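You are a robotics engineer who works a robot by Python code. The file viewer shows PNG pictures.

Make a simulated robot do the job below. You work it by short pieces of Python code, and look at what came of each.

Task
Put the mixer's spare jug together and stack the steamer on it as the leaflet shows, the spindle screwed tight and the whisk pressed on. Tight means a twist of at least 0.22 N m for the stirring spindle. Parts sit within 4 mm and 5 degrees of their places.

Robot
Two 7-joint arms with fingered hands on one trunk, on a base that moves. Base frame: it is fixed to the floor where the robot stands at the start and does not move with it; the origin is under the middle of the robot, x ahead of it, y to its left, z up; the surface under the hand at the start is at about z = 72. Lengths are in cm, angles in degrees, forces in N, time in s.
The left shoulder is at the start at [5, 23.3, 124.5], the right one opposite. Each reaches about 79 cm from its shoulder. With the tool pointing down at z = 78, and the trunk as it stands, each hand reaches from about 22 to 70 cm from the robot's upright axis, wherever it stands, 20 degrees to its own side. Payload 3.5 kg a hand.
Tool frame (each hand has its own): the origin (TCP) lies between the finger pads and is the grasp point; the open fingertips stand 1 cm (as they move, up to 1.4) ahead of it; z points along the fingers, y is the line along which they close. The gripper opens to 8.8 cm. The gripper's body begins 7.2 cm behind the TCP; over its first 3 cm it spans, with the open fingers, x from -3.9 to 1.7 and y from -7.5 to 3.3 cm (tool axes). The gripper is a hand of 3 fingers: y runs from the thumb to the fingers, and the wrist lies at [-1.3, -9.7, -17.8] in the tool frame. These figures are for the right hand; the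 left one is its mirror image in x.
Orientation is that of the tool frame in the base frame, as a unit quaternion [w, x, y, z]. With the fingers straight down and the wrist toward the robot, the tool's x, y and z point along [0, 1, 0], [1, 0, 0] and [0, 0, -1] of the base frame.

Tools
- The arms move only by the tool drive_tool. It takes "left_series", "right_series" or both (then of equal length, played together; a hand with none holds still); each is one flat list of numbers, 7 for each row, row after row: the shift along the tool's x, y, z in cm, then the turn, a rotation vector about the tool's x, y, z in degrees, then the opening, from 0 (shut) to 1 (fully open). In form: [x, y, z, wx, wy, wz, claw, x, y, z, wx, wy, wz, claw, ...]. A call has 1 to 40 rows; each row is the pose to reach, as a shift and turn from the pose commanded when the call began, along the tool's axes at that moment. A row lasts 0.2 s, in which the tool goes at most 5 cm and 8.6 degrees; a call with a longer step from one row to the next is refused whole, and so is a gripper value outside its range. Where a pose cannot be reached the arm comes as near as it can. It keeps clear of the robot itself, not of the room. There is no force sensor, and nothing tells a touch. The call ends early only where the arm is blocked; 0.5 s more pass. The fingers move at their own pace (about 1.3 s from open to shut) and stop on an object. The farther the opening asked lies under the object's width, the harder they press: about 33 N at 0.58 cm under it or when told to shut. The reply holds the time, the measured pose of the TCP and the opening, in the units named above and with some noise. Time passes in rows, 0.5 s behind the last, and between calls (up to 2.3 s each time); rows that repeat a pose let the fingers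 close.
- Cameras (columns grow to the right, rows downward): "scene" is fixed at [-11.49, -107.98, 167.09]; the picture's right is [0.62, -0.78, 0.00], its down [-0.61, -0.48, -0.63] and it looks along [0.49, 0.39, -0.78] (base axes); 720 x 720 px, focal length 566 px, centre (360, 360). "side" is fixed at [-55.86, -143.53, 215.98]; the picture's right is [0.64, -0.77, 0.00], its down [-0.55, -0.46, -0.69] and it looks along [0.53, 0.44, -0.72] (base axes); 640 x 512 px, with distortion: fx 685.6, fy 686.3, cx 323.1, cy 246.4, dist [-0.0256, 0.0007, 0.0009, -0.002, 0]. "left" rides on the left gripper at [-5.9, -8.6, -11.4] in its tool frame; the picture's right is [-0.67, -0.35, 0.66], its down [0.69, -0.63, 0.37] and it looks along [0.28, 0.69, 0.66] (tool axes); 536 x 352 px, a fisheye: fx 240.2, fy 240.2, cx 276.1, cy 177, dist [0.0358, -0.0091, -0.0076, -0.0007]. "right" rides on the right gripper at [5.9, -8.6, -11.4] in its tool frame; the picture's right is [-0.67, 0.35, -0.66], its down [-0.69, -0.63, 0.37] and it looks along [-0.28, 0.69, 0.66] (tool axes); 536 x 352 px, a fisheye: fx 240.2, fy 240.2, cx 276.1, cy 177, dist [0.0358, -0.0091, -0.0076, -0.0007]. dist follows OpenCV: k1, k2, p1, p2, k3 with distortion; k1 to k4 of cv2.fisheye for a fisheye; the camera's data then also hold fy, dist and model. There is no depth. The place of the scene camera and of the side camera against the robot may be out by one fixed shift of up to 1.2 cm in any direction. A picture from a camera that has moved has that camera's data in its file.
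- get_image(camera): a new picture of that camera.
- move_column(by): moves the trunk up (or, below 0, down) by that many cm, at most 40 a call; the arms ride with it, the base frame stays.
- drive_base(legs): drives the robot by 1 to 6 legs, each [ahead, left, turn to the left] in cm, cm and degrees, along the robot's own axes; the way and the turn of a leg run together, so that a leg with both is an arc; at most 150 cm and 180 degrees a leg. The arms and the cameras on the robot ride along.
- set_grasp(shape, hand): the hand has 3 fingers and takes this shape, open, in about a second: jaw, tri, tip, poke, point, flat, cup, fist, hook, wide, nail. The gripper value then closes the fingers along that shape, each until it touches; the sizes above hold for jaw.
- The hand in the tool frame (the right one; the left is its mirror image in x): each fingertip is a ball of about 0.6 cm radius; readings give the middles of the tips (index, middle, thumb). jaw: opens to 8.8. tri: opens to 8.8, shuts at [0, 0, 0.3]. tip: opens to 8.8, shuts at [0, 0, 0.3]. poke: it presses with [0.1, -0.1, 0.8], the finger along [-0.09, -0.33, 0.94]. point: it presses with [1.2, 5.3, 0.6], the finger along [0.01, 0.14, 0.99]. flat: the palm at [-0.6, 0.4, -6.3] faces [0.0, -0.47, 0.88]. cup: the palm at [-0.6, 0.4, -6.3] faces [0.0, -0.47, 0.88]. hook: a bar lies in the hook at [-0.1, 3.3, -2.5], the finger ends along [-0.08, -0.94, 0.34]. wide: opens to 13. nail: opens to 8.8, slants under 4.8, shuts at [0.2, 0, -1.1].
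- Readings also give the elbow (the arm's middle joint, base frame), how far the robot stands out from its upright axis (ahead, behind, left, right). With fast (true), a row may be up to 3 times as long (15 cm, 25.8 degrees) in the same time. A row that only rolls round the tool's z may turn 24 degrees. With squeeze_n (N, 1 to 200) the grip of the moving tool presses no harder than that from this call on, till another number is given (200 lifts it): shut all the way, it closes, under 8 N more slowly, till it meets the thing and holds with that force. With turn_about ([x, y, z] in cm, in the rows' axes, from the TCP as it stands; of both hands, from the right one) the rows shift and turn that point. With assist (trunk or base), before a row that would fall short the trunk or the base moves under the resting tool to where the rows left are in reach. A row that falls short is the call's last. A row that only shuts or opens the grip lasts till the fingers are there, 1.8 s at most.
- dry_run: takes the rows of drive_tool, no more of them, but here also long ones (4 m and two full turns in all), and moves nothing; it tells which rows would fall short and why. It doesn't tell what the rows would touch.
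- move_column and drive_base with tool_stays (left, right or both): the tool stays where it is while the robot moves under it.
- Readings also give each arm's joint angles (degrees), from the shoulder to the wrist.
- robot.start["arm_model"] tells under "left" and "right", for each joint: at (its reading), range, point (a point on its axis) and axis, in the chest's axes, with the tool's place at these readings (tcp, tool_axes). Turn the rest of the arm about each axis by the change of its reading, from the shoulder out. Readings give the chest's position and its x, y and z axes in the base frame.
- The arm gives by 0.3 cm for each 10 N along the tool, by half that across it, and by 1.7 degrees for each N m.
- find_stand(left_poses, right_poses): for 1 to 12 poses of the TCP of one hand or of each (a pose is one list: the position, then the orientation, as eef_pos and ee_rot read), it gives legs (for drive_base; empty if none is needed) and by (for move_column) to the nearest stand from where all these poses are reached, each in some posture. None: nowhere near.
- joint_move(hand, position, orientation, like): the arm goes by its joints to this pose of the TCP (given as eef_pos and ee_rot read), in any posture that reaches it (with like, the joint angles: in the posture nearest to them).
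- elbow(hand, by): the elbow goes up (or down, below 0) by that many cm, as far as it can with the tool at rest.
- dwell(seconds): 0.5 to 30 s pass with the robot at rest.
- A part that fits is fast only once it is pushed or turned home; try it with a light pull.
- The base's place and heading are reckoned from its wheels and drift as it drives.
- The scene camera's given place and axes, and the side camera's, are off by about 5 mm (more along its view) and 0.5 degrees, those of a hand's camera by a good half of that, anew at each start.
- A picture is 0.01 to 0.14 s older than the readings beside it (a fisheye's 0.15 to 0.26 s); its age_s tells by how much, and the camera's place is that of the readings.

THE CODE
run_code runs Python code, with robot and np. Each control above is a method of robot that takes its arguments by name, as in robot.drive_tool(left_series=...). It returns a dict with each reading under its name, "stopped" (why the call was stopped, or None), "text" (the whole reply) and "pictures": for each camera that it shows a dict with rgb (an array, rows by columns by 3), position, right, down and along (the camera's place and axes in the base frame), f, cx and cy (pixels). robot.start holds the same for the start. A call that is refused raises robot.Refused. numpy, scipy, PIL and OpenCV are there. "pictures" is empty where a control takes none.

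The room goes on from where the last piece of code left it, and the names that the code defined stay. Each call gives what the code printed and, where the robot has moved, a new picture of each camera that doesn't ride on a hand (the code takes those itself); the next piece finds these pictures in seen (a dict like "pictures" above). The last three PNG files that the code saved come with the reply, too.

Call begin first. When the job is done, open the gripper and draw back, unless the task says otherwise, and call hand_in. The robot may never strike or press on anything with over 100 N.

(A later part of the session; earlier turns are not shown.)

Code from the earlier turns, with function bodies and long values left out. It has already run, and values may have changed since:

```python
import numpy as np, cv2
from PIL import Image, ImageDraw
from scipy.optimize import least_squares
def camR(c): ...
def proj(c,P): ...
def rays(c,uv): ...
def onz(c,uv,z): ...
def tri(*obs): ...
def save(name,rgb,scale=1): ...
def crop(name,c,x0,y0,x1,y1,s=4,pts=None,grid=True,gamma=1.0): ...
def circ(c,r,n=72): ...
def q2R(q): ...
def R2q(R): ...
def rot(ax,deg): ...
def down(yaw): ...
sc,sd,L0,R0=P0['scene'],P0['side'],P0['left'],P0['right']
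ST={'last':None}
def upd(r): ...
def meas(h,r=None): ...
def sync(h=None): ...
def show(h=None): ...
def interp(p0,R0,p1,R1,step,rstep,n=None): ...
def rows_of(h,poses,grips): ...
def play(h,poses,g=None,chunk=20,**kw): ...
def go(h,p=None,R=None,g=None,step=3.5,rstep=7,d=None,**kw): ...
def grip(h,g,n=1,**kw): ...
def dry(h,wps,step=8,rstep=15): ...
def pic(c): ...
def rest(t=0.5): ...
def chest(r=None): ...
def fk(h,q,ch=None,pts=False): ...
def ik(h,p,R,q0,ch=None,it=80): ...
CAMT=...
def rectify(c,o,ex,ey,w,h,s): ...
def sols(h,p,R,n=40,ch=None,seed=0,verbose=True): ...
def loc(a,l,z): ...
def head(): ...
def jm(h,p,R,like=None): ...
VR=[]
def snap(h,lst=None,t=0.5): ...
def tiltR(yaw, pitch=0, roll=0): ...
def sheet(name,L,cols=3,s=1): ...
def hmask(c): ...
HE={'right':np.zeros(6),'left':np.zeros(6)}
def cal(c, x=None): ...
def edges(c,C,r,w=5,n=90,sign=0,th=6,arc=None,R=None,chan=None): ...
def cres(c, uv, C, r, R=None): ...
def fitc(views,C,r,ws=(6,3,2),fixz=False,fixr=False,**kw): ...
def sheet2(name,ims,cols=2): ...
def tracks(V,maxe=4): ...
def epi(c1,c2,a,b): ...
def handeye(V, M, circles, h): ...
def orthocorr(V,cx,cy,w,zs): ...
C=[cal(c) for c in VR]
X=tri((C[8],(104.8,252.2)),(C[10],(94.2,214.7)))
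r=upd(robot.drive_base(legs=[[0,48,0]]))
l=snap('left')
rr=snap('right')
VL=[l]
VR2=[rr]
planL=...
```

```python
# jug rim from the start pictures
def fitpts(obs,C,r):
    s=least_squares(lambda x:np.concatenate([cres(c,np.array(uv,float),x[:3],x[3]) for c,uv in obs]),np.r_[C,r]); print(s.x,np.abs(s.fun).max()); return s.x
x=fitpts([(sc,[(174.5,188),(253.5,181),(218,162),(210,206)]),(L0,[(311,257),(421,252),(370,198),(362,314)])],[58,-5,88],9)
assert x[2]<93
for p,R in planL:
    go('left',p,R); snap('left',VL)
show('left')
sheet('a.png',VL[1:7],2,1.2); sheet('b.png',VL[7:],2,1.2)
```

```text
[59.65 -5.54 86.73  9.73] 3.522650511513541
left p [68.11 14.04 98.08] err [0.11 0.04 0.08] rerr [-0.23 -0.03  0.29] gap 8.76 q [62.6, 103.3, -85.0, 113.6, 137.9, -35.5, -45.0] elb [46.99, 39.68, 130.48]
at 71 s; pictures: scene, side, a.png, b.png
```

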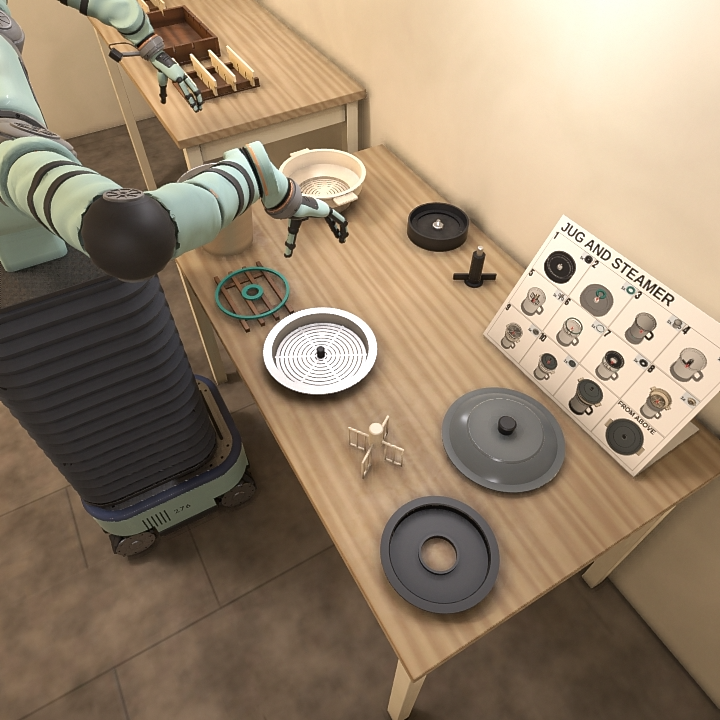

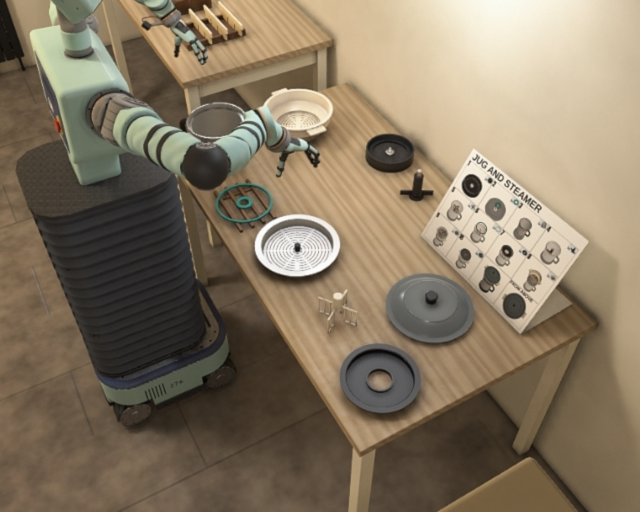

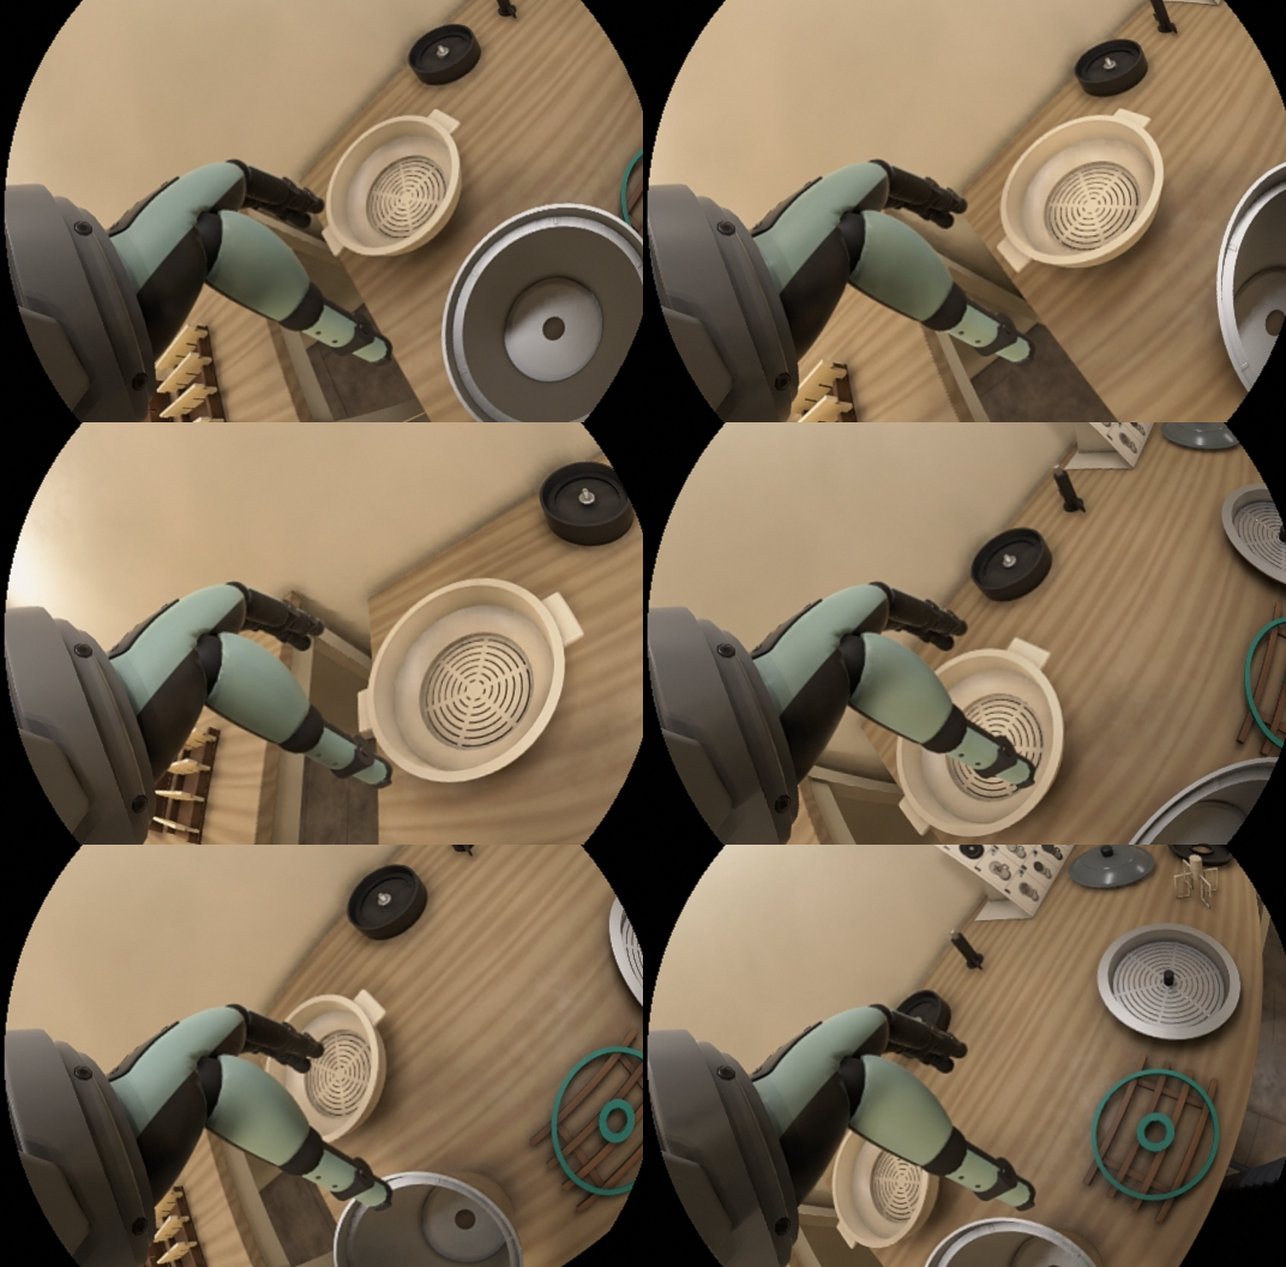

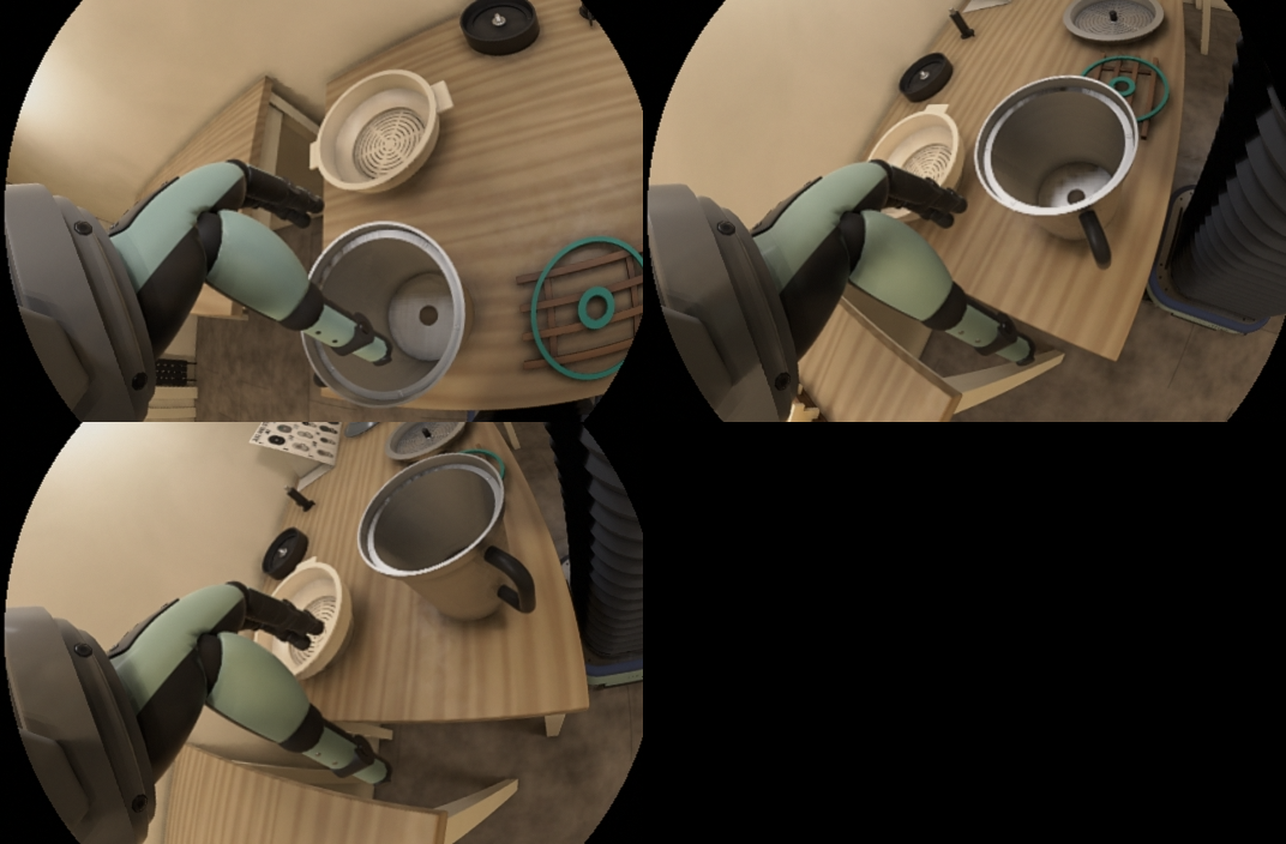

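```python
C=[cal(c) for c in VL]
print('hole',tri((C[1],(461,273)),(C[5],(387,313)),(C[7],(357,263))))
print('sseal',tri((C[6],(427,239)),(C[7],(497,256)),(C[8],(400,72))))
print('stud',tri((C[1],(368,42)),(C[3],(489,62)),(C[5],(319,45))))
print('basket floor',tri((C[1],(338,165)),(C[3],(395,223)),(C[5],(282,190))))
x=fitpts([(C[8],[(277,135),(412,115),(355,63),(345,179)]),(C[1],[(368,280),(470,169)]),(C[7],[(388,255),(322,184)])],[58,-5,88],9)
jug=fitc([VL[i] for i in (0,1,2,7,8,9)],x[:3],x[3],ws=(4,3,2),sign=-1)
x=fitpts([(C[3],[(471,190),(400,130),(307,230),(375,300)]),(C[1],[(272,175),(385,140),(335,95)]),(C[2],[(298,175),(433,145),(380,94)])],[88,-15,80],11)
bask=fitc([VL[i] for i in (0,1,2,3,4,5,7)],x[:3],x[3],ws=(4,3,2),sign=-1)
X=tri((C[6],(427,239)),(C[7],(497,256)),(C[8],(400,72)))[0]
G=(-1,1,0)
bigs=fitc([VL[i] for i in (4,5,6,7,8)],X,8.4,ws=(8,4,3,2),sign=-1,chan=G)
sms=fitc([VL[i] for i in (5,6,7,8)],X,2.3,ws=(4,3,2),sign=-1,chan=G)
smi=fitc([VL[i] for i in (5,6,7,8)],X,1.3,ws=(3,2),sign=1,chan=G)
bigi=fitc([VL[i] for i in (4,5,6,7,8)],bigs[:3],bigs[3]-.6,ws=(3,2),sign=1,chan=G)
ML=tracks(VL); print(sum(len(m[2]) for m in ML),len(ML))
y=handeye(VL,ML,[(jug,-1,(0,1,2,7,8,9)),(bask,-1,(0,1,2,3,4,5,7))],'left')
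```

```text
hole (array([58.53, -5.97, 72.71]), [0.24, 0.1, 0.23])
sseal (array([ 47.77, -26.63,  73.48]), [0.23, 0.25, 0.04])
stud (array([ 94.9 , -47.05,  75.19]), [0.2, 0.23, 0.11])
basket floor (array([ 88.07, -13.88,  73.82]), [0.08, 0.24, 0.29])
[58.72 -6.13 88.87  9.21] 1.8631168525081416
circle [58.78 -6.07 89.24  9.17] n [41, 49, 28, 47, 90, 90] med 0.31
[ 87.76 -14.02  80.98  11.83] 2.587448132762614
circle [ 88.03 -13.99  80.86  11.82] n [87, 74, 84, 76, 58, 46, 84] med 0.53
circle [ 47.89 -26.54  73.94   8.64] n [34, 54, 90, 60, 59] med 0.53
circle [ 47.79 -26.49  73.99   2.52] n [90, 90, 90, 82] med 0.57
circle [ 47.8  -26.49  73.93   1.42] n [90, 90, 90, 82] med 0.61
circle [ 47.93 -26.53  73.95   7.9 ] n [33, 54, 90, 62, 59] med 0.56
780 42
HE [ 0.16 -0.04 -0.03  0.02  0.34  0.01] sd [0.13 0.12 0.12 0.08 0.07 0.09] med 0.15143366845494105 circles [[ 58.47  -6.24  89.04   9.24]
 [ 87.75 -14.23  80.64  11.81]]
per view sd [0.03 0.03 0.02 0.06 0.06 0.04]
at 71 s; pictures: none, as the robot has not moved
```

```python
HE['left']=y[:6].copy(); jug,bask=y[6:14].reshape(2,4)
C=[cal(c) for c in VL]
bigs=fitc([VL[i] for i in (4,5,6,7,8)],bigs[:3],bigs[3],ws=(3,2),sign=-1,chan=G)
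sms=fitc([VL[i] for i in (5,6,7,8)],sms[:3],sms[3],ws=(3,2),sign=-1,chan=G)
fitc([VR2[0]],bigs[:3],bigs[3],ws=(4,3,2),sign=-1,chan=G,fixz=True);fitc([VR2[0]],sms[:3],sms[3],ws=(4,3,2),sign=-1,chan=G,fixz=True)
jh=fitc([VL[i] for i in (0,1,5,7,8)],[58.47,-6.24,72.4],1.3,ws=(3,2),sign=1)
crop('a.png',C[1],360,160,536,352,6,[circ(jug[:3],jug[3])]); crop('b.png',C[8],265,50,425,240,6,gamma=.7); crop('c.png',C[9],290,15,460,180,6,gamma=.7)
```

```text
circle [ 47.5  -26.71  73.79   8.67] n [34, 53, 90, 59, 59] med 0.27
circle [ 47.44 -26.72  73.75   2.53] n [90, 90, 90, 82] med 0.24
circle [ 47.56 -26.81  73.79   8.69] n [64] med 0.04
circle [ 47.55 -26.84  73.75   2.51] n [90] med 0.05
circle [58.36 -6.19 72.4   1.46] n [90, 90, 90, 90, 85] med 0.19
at 71 s; pictures: a.png, b.png, c.png
```

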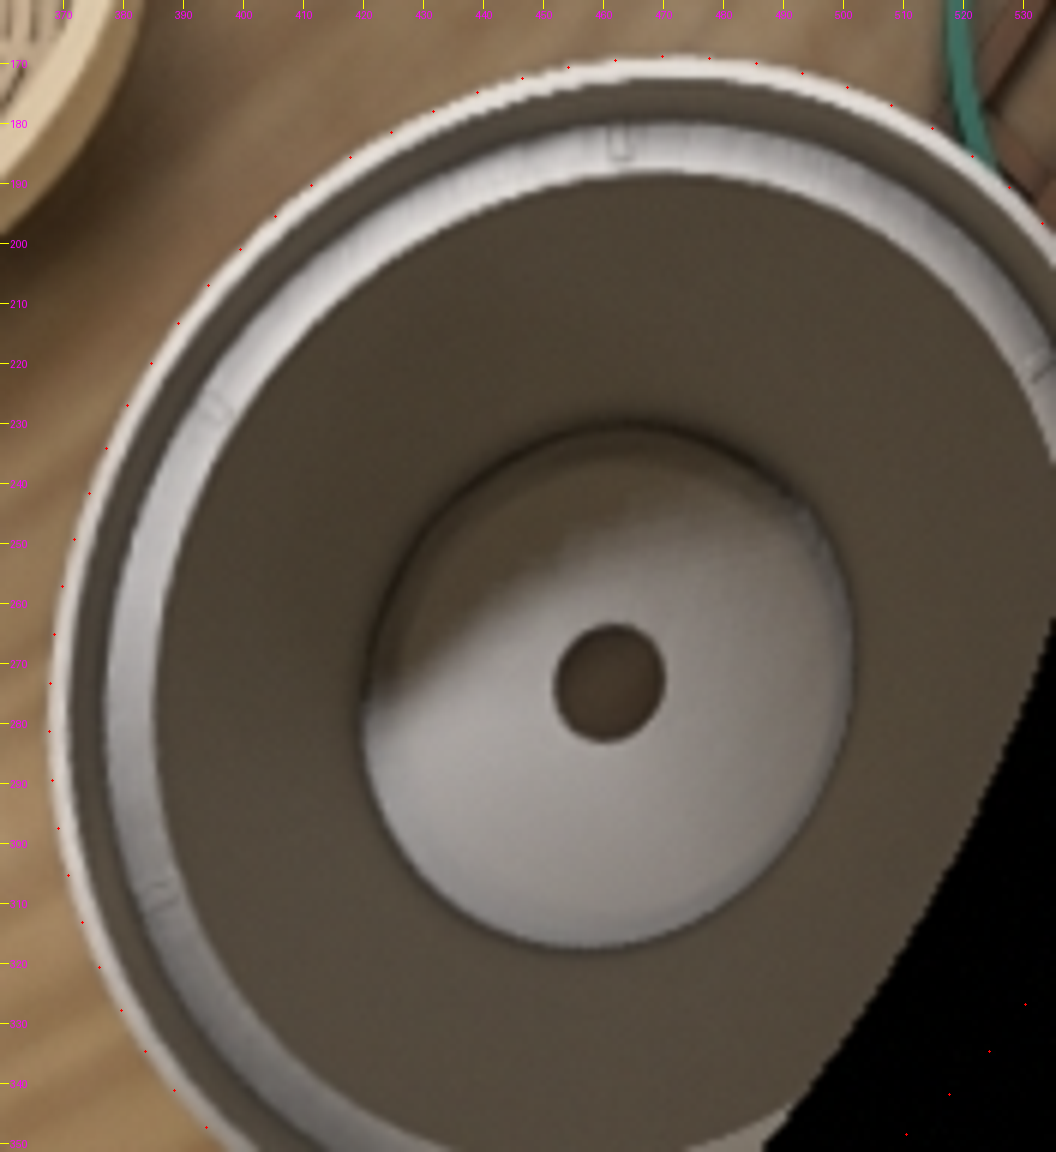

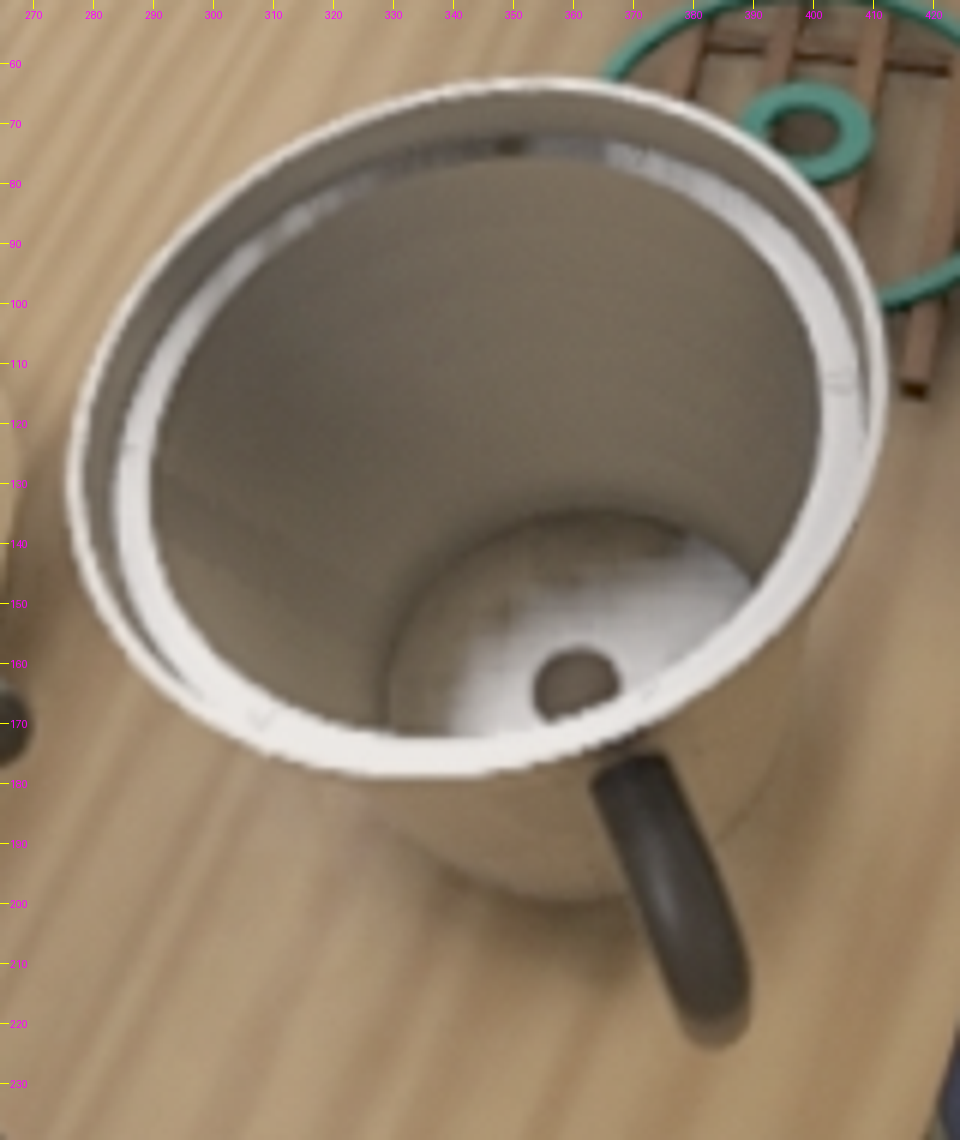

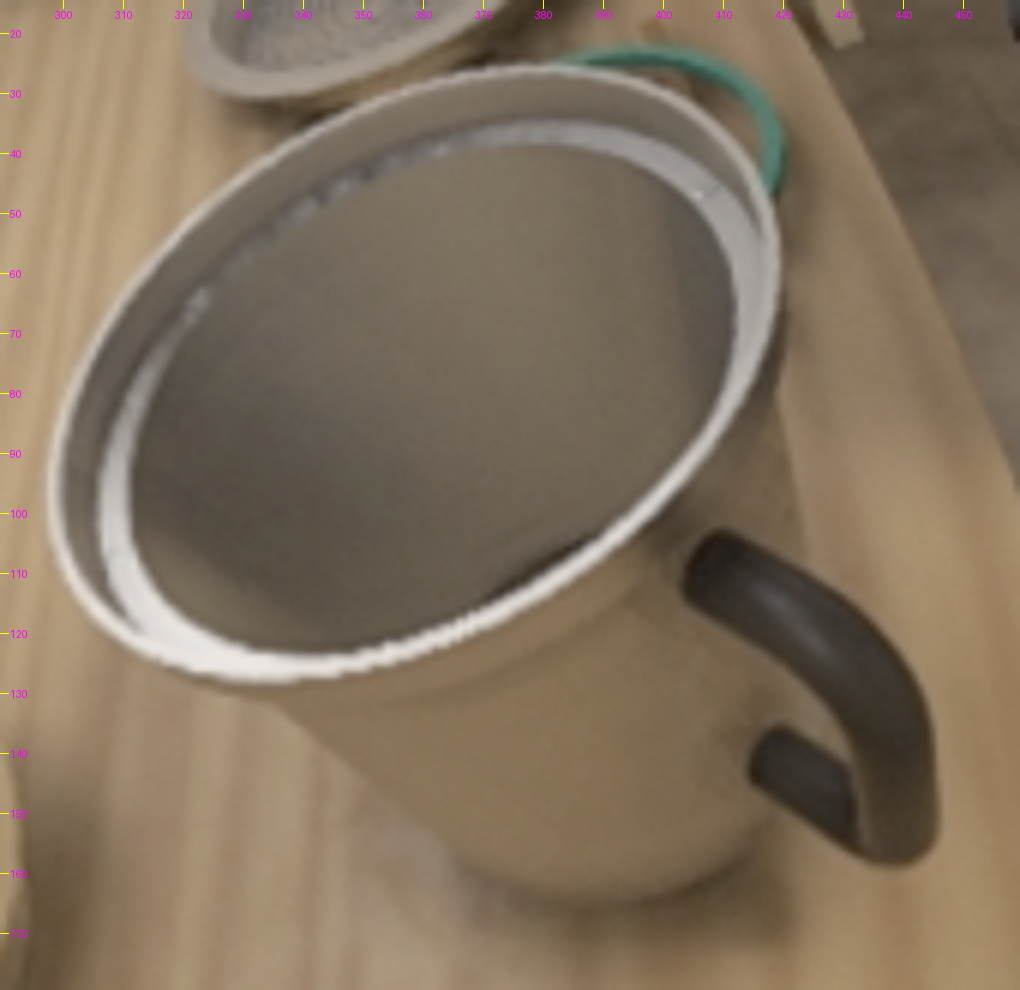

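```python
J=[VL[i] for i in (0,1,2,7,8,9)]
print('rim in'); fitc(J,jug[:3],8.95,ws=(2,1.5),sign=1)
print('ledge in'); led=fitc(J,[jug[0],jug[1],87.7],7.85,ws=(4,3,2),sign=1)
print('ledge out'); fitc([VL[i] for i in (0,1,2)],led[:3],8.8,ws=(3,2),sign=-1,fixz=True)
print('floor'); fitc([VL[i] for i in (0,1,7)],[jug[0],jug[1],72.3],6.6,ws=(4,3,2),sign=-1,fixz=True)
print('outer bottom',np.linalg.norm(onz(C[9],[(390,165),(410,158),(372,161)],72)[:,:2]-jug[:2],axis=1),np.linalg.norm(onz(C[8],[(357,200),(380,193)],72)[:,:2]-jug[:2],axis=1))
print('handle root',tri((C[8],(369.5,178)),(C[9],(408.5,109))))
# handle plane
root=tri((C[8],(369.5,178)),(C[9],(408.5,109)))[0]; ha=np.degrees(np.arctan2(*(root[:2]-jug[:2])[::-1])); print(ha)
e=onz(C[8],(383,212),82); print(np.degrees(np.arctan2(*(e[:2]-jug[:2])[::-1])))
hd_=np.array([np.cos(np.radians(ha)),np.sin(np.radians(ha)),0])
im=rectify(C[9],np.r_[jug[:2],92],hd_,[0,0,-1],18,22,40); 
im=Image.fromarray(im); d=ImageDraw.Draw(im)
for k in range(0,23): d.line([(0,k*40),(720,k*40)],fill=(0,255,255) if k%5==2 else (90,90,90)); d.line([(k*40,0),(k*40,880)],fill=(0,255,255) if k%5==0 else (90,90,90))
im.save('a.png')
print('basket in'); fitc([VL[i] for i in (1,2,3,4)],bask[:3],10.7,ws=(3,2),sign=1,th=2)
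sheet2('b.png',[crop(None,C[3],440,20,536,115,7,gamma=.5),crop(None,C[4],265,75,355,165,7,gamma=.5),crop(None,C[5],280,5,365,90,7,gamma=.5),crop(None,C[4],325,20,385,90,9,gamma=.5)])
crop('c.png',C[3],290,120,500,310,5)
```

```text
rim in
circle [58.45 -6.18 88.76  8.98] n [42, 49, 19, 68, 62, 62] med 0.28
ledge in
circle [58.45 -6.23 87.45  7.88] n [45, 56, 24, 68, 77, 69] med 0.35
ledge out
circle [58.47 -6.17 87.45  8.74] n [42, 51, 26] med 0.33
floor
circle [58.27 -6.01 72.3   6.37] n [64, 76, 35] med 0.33
outer bottom [6.47 6.41 6.55] [6.79 6.63]
handle root (array([55.67,  1.96, 85.67]), [0.01, 0.01])
108.86971997395341
109.10716324373895
basket in
circle [ 87.53 -14.2   80.95  10.67] n [85, 90, 86, 59] med 0.33
at 71 s; pictures: a.png, b.png, c.png
```

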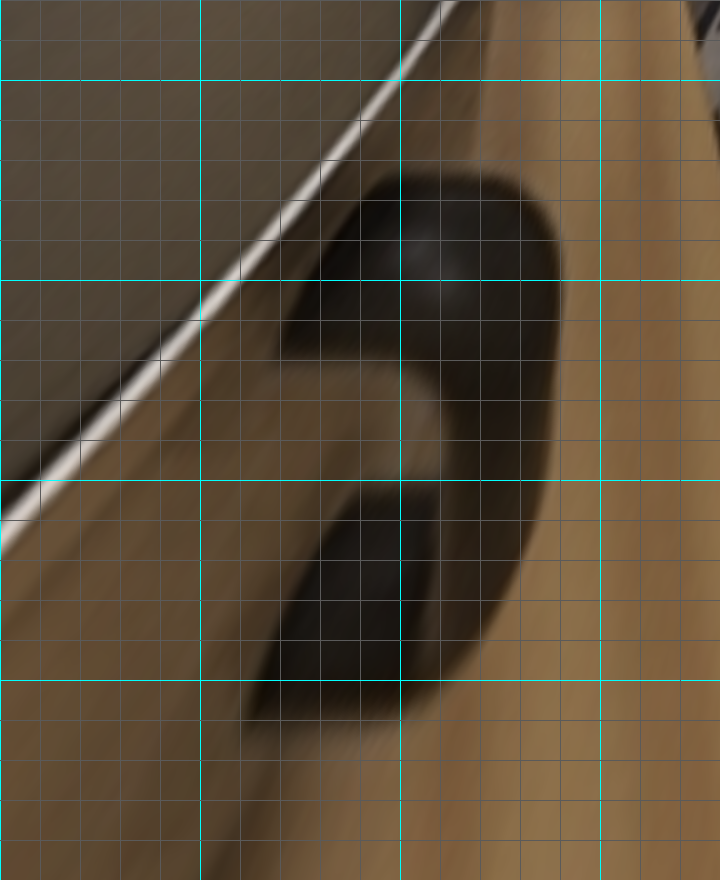

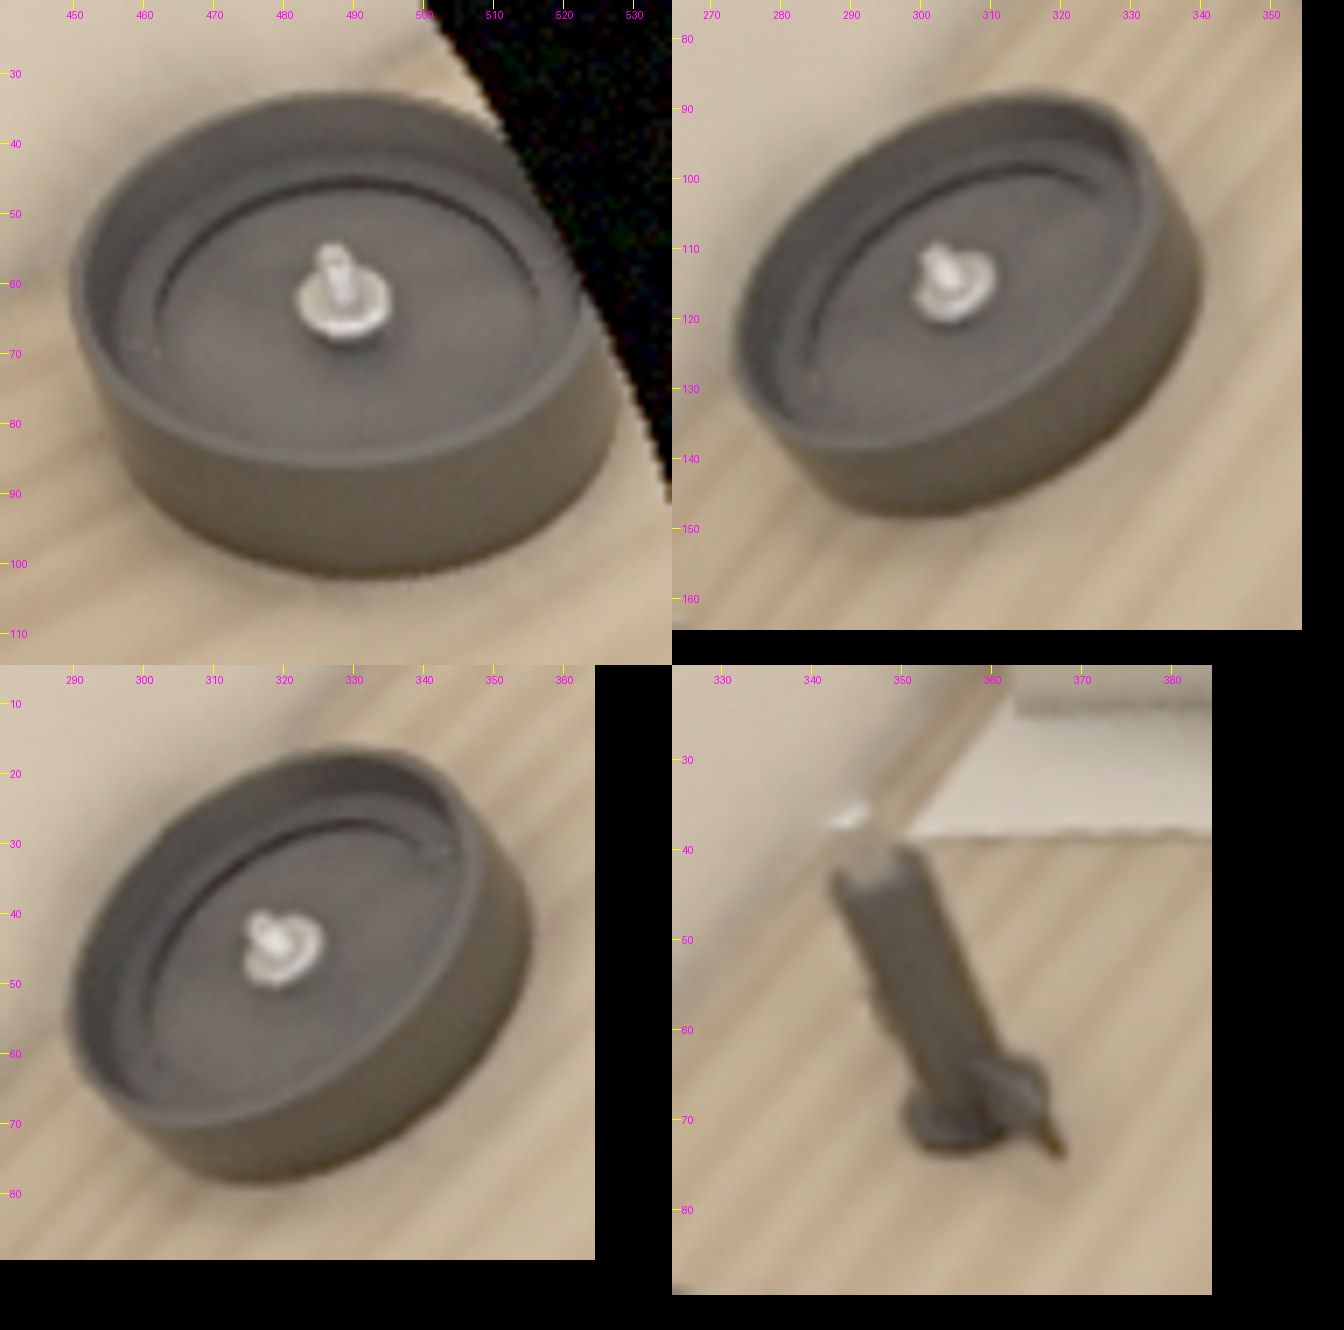

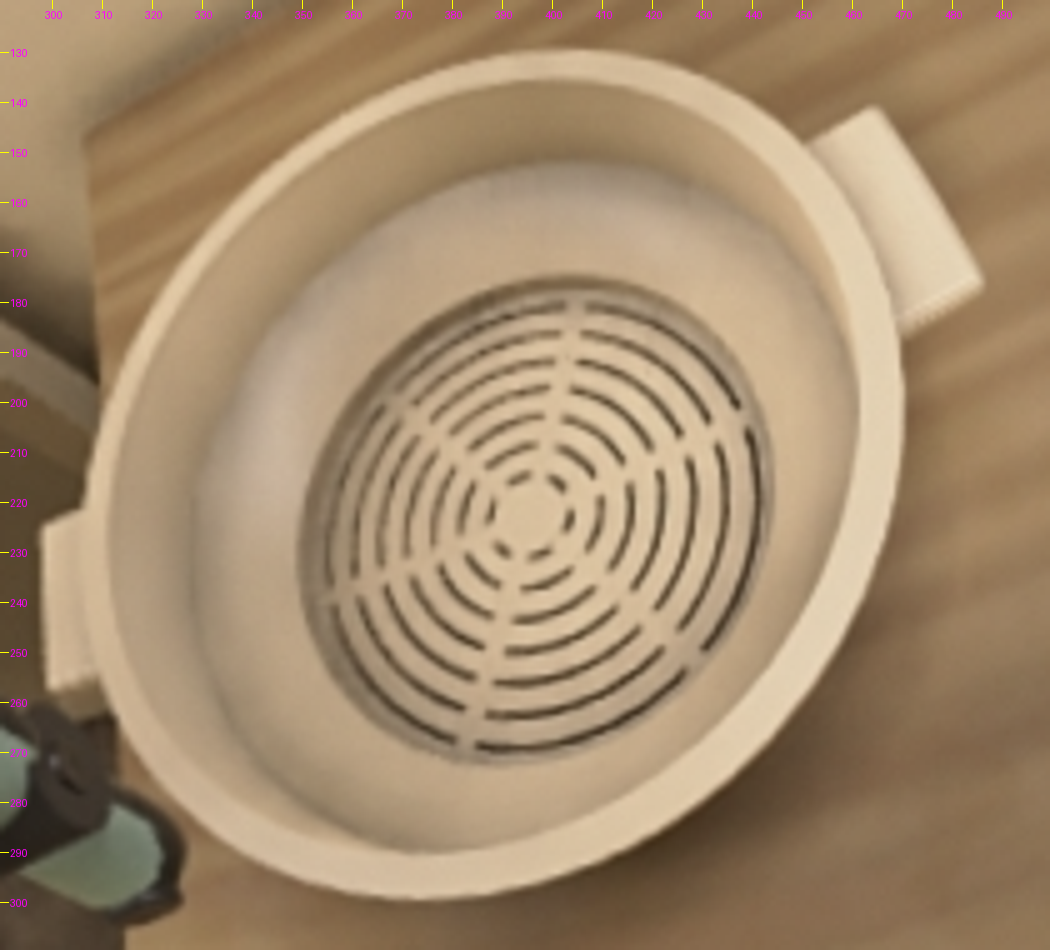

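```python
print('stud top',tri((C[3],(487,56)),(C[4],(302,110.7)),(C[5],(316.7,41.3))))
print('boss top',tri((C[3],(488.6,62)),(C[4],(304.8,115)),(C[5],(320,45))))
foot=fitpts([(C[3],[(449.5,61),(488,32.5),(486,86.3),(462,78),(511,80),(466,38)]),(C[4],[(273.5,123),(315,87.3),(290,138.7),(333.7,103),(315,131)]),(C[5],[(289,53),(329,16),(305,70.3),(348,32)])],[94.5,-47.3,76],7.4)
print('boss r',np.linalg.norm(onz(C[3],(481.8,62.3),74.3)-onz(C[3],(495.3,62.3),74.3))/2,'stud r',np.linalg.norm(onz(C[3],(484.8,56.3),76)-onz(C[3],(489.3,56.3),76))/2)
R2=cal(VR2[0]); print('spindle top',tri((C[4],(344.3,36.3)),(R2,(288,144))))
for h in ('left','right'):
  for p,R in [([94.5,-47.3,76],tiltR(-23)),([87.5,-44.5,76],tiltR(-23)),([85.5,-65.5,79],tiltR(-23))]:
    print(h,p,robot.find_stand(**{h+'_poses':[p+R2q(R)]})['text'].replace('\n',' '))
print(ST['last']['text'])
```

```text
stud top (array([ 94.82, -47.78,  75.92]), [0.06, 0.1, 0.04])
boss top (array([ 94.82, -47.76,  74.47]), [0.07, 0.11, 0.04])
[ 94.73 -47.69  75.98   7.8 ] 1.365007280511466
boss r 1.4241377751874502 stud r 0.46253134362033965
spindle top (array([ 84.56, -65.38,  82.07]), [0.06, 0.06])
left [94.5, -47.3, 76] legs: [[7.5, -15.0, 0.0], [0.0, 0.0, -30.0]] by: -20.0
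left [87.5, -44.5, 76] legs: [[0.0, 0.0, -30.0]] by: -30.0
left [85.5, -65.5, 79] legs: [[7.5, -7.5, 0.0], [0.0, 0.0, -60.0]] by: -20.0
right [94.5, -47.3, 76] legs: [[7.5, 0.0, 0.0], [0.0, 0.0, 30.0]] by: -20.0
right [87.5, -44.5, 76] legs: [[0.0, 0.0, 15.0]] by: -30.0
right [85.5, -65.5, 79] legs: [[7.5, -7.5, 0.0], [0.0, 0.0, 30.0]] by: -20.0
clock: 71.1
left_eef_pos: [68.11, 14.04, 98.08]
left_ee_rot: [0.002, 0.991, 0.133, 0.0]
left_finger_gap: 8.76
left_shape: jaw
left_fingertips: [[-0.49, 5.0, 0.21], [0.87, 5.01, 0.31], [0.01, -5.03, 0.03]]
left_joint angles: [62.6, 103.3, -85.0, 113.6, 137.9, -35.5, -45.0]
left_elbow: [46.99, 39.68, 130.48]
right_eef_pos: [44.34, -51.35, 102.14]
right_ee_rot: [-0.002, 0.833, 0.553, 0.0]
right_finger_gap: 8.77
right_shape: jaw
right_fingertips: [[0.52, 4.86, 0.2], [-0.91, 4.98, 0.26], [0.0, -4.98, 0.15]]
right_joint angles: [62.0, 97.1, -70.5, 131.4, 69.8, -60.4, 84.2]
right_elbow: [9.38, -58.62, 129.11]
trunk travel left (down, up): [-30.5, 14.9]
robot x, y, heading: [18.11, -5.71, -22.8]
stands out: [48.4, 25.5, 59.8, 59.8]
chest position: [17.09, -5.15, 123.0]
chest axes: [[0.921, -0.3846, -0.0624], [0.3854, 0.9228, -0.0002], [0.0577, -0.0238, 0.998]]
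at 71 s; pictures: scene, side
```

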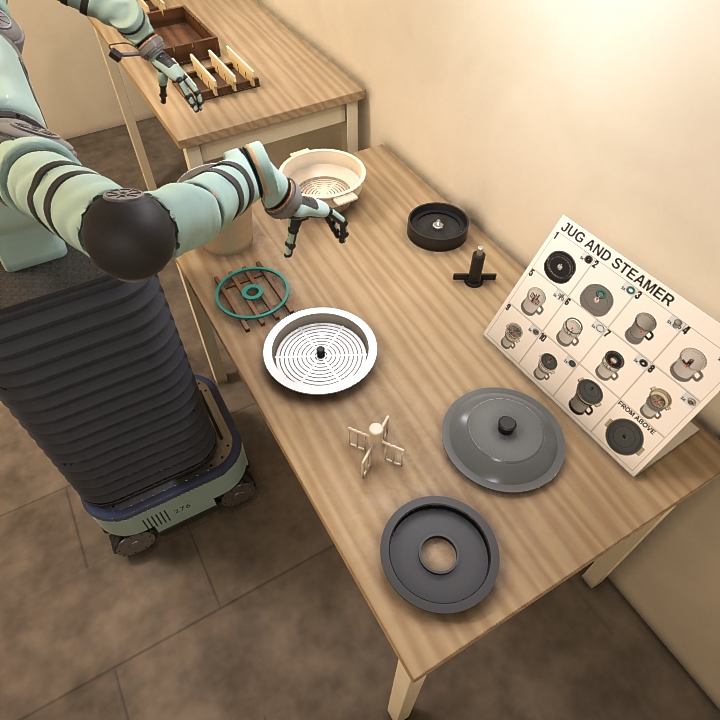

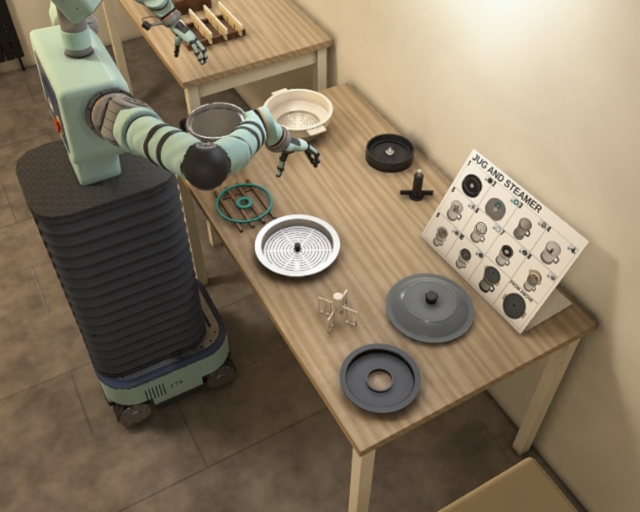

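```python
go('left',d=[0,0,8])
jm('left',loc(52,28,108),down(head()),[76,70,-60,113,89,-89,89])
go('right',loc(55,-22,100),down(head()))
r=upd(robot.move_column(by=-12,tool_stays='both')); print(r['text']); show()
```

```text
left p [ 76.99  -0.02 107.88] err [ 0.09  0.03 -0.12] rerr [ 0.1   0.06 -0.3 ] gap 8.76 q [67.2, 76.3, -57.2, 110.8, 85.9, -79.8, 77.3] elb [56.76, 31.15, 125.15]
clock: 78.4
left_eef_pos: [76.87, -0.12, 108.11]
left_ee_rot: [0.0, 0.834, 0.551, -0.001]
left_finger_gap: 8.76
left_shape: jaw
left_fingertips: [[-0.49, 5.0, 0.21], [0.87, 5.01, 0.31], [0.01, -5.03, 0.03]]
left_joint angles: [88.0, 86.6, -50.7, 114.3, 109.6, -96.1, 80.1]
left_elbow: [58.4, 31.03, 118.47]
right_eef_pos: [60.05, -47.23, 100.17]
right_ee_rot: [0.001, 0.834, 0.552, 0.0]
right_finger_gap: 8.77
right_shape: jaw
right_fingertips: [[0.52, 4.86, 0.2], [-0.91, 4.98, 0.26], [0.0, -4.98, 0.15]]
right_joint angles: [90.1, 76.7, -65.5, 115.0, 93.6, -87.7, 89.5]
right_elbow: [25.63, -59.16, 116.35]
trunk travel left (down, up): [-18.5, 26.9]
robot x, y, heading: [18.11, -5.7, -22.8]
stands out: [61.3, 25.5, 55.9, 53.2]
chest position: [20.94, -6.74, 110.75]
chest axes: [[0.9056, -0.3782, -0.192], [0.3853, 0.9228, -0.0001], [0.1773, -0.0739, 0.9814]]
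left p [ 76.87  -0.12 108.11] err [-0.03 -0.07  0.11] rerr [-0.06  0.1  -0.3 ] gap 8.76 q [88.0, 86.6, -50.7, 114.3, 109.6, -96.1, 80.1] elb [58.4, 31.03, 118.47]
right p [ 60.05 -47.23 100.17] err [-0.24  0.06  0.17] rerr [-0.1  -0.06 -0.2 ] gap 8.77 q [90.1, 76.7, -65.5, 115.0, 93.6, -87.7, 89.5] elb [25.63, -59.16, 116.35]
at 78 s; pictures: scene, side
```

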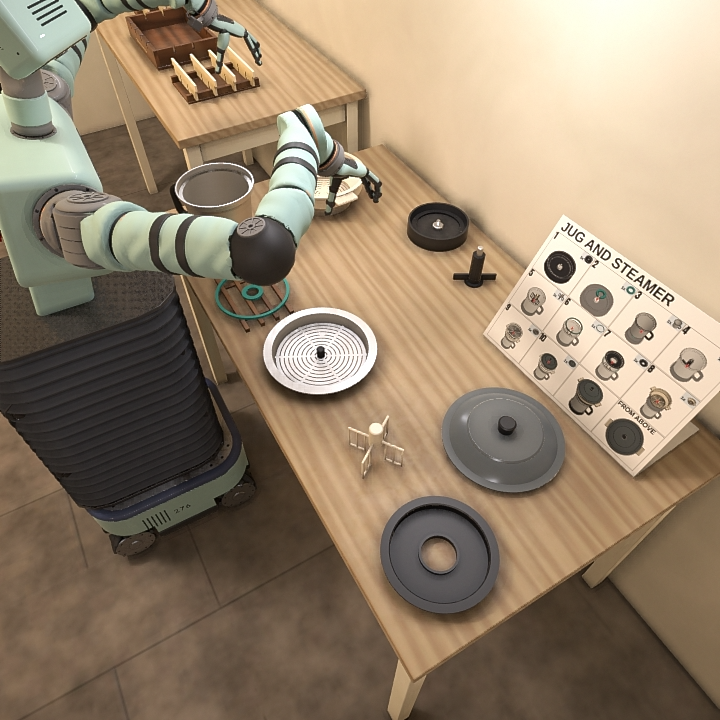

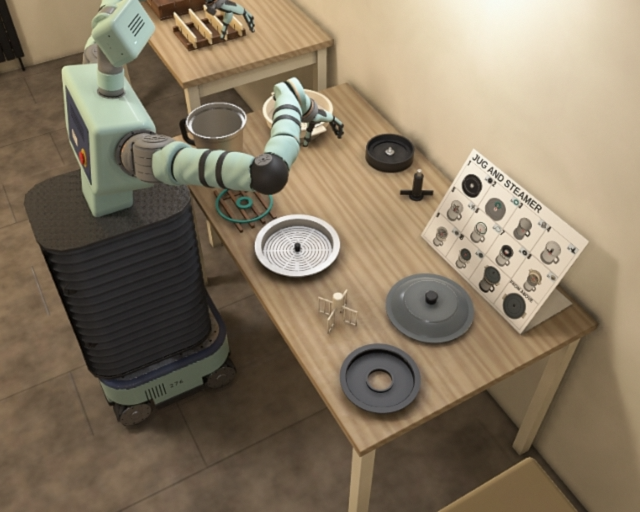

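```python
Pr=loc(62,-12,100); Rr=down(head()+55)
az=np.radians(head()+55+90); camp=Pr+np.array([27*np.cos(az),27*np.sin(az),9])
Rl=tiltR(head()+55-90+14,28,0); Pl=camp-Rl@CAMT['left'][0]; print(Pr,Pl,camp)
dry('right',[(Pr,Rr)]); dry('left',[(Pl,Rl)])
```

```text
[ 70.62 -40.79 100.  ] [ 69.65 -22.64 102.97] [ 56.23 -17.94 109.  ]
4 rows: every row is in reach
right fingertips at the last pose, as now bent (base frame): [[74.3, -37.7, 99.7], [75.1, -38.8, 99.6], [66.2, -43.4, 99.8]]
4 rows: every row is in reach
left fingertips at the last pose, as now bent (base frame): [[72.5, -26.1, 105.1], [73.6, -25.2, 105.1], [66.5, -19.6, 100.5]]
at 78 s; pictures: scene, side
```

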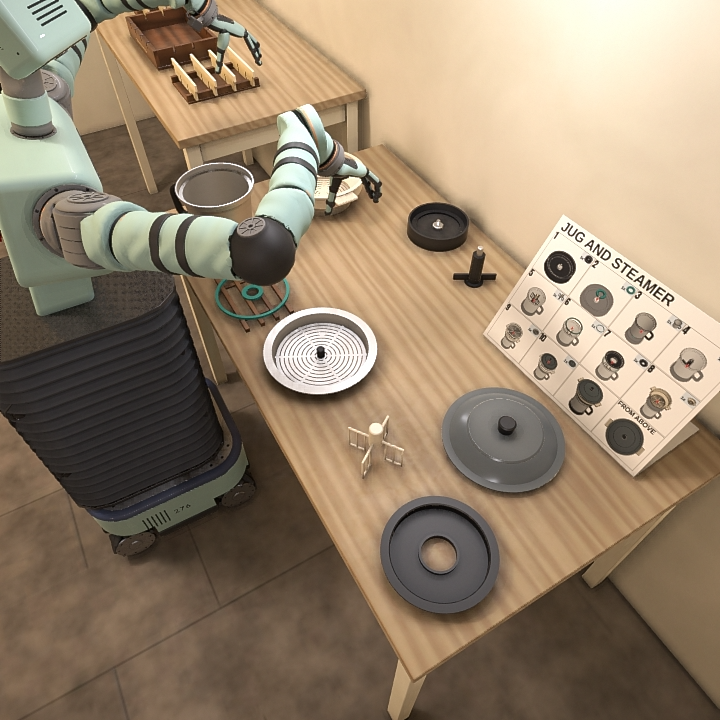

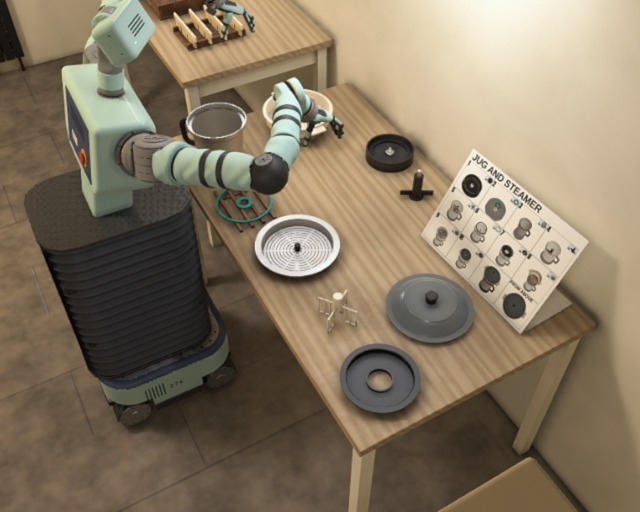

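```python
camp=Pr+np.array([29*np.cos(az),29*np.sin(az),6])-2*Rr[:,1]; Rl=tiltR(head()+55-90+16,36,0); Pl=camp-Rl@CAMT['left'][0]
go('right',Pr,Rr); go('left',Pl,Rl); show()
def sideview(c,h='right',s=22,xoff=0):
    p,R=meas(h); a=rectify(cal(c),p+R@np.array([xoff,-16,-22]),R[:,1],R[:,2],26,25,s); im=Image.fromarray(a); d=ImageDraw.Draw(im)
    for k in range(-16,11,2): d.line([((k+16)*s,0),((k+16)*s,25*s)],fill=(0,255,255) if k==0 else (110,110,110)); d.text(((k+16)*s+2,2),str(k),fill=(255,0,0))
    for k in range(-22,4,2): d.line([(0,(k+22)*s),(26*s,(k+22)*s)],fill=(0,255,255) if k==0 else (110,110,110)); d.text((2,(k+22)*s+2),str(k),fill=(255,0,0))
    return im
ims=[]; HV=[]
for g in (1,.55,.27,0):
    r=grip('right',g); c=snap('left',HV); ims.append(sideview(c)); print(g,ST['last']['right_finger_gap'],ST['last']['right_fingertips'])
sheet2('a.png',ims); save('b.png',c['rgb'],2)
```

```text
left p [ 67.4  -21.91 102.11] err [-0.18  0.11  0.28] rerr [ 0.04 -0.09  0.  ] gap 8.76 q [78.0, 52.5, -58.9, 133.3, 44.1, -95.1, 106.4] elb [64.85, 17.94, 106.74]
right p [ 70.39 -40.57  99.85] err [-0.23  0.22 -0.15] rerr [0.06 0.1  0.06] gap 8.77 q [87.4, 53.7, -54.8, 80.9, 115.7, -78.6, 11.7] elb [35.93, -54.66, 112.23]
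1 8.77 [[0.52, 4.86, 0.2], [-0.91, 4.98, 0.26], [0.0, -4.98, 0.15]]
0.55 4.81 [[0.5, 2.99, 0.45], [-0.99, 3.0, 0.29], [0.01, -3.06, 0.18]]
0.27 2.44 [[0.53, 1.78, 0.31], [-0.85, 1.82, 0.29], [-0.02, -1.8, 0.24]]
0 0.02 [[0.48, -0.21, 0.07], [-0.85, 0.22, 0.25], [-0.05, 0.43, 0.0]]
at 91 s; pictures: scene, side, a.png, b.png
```

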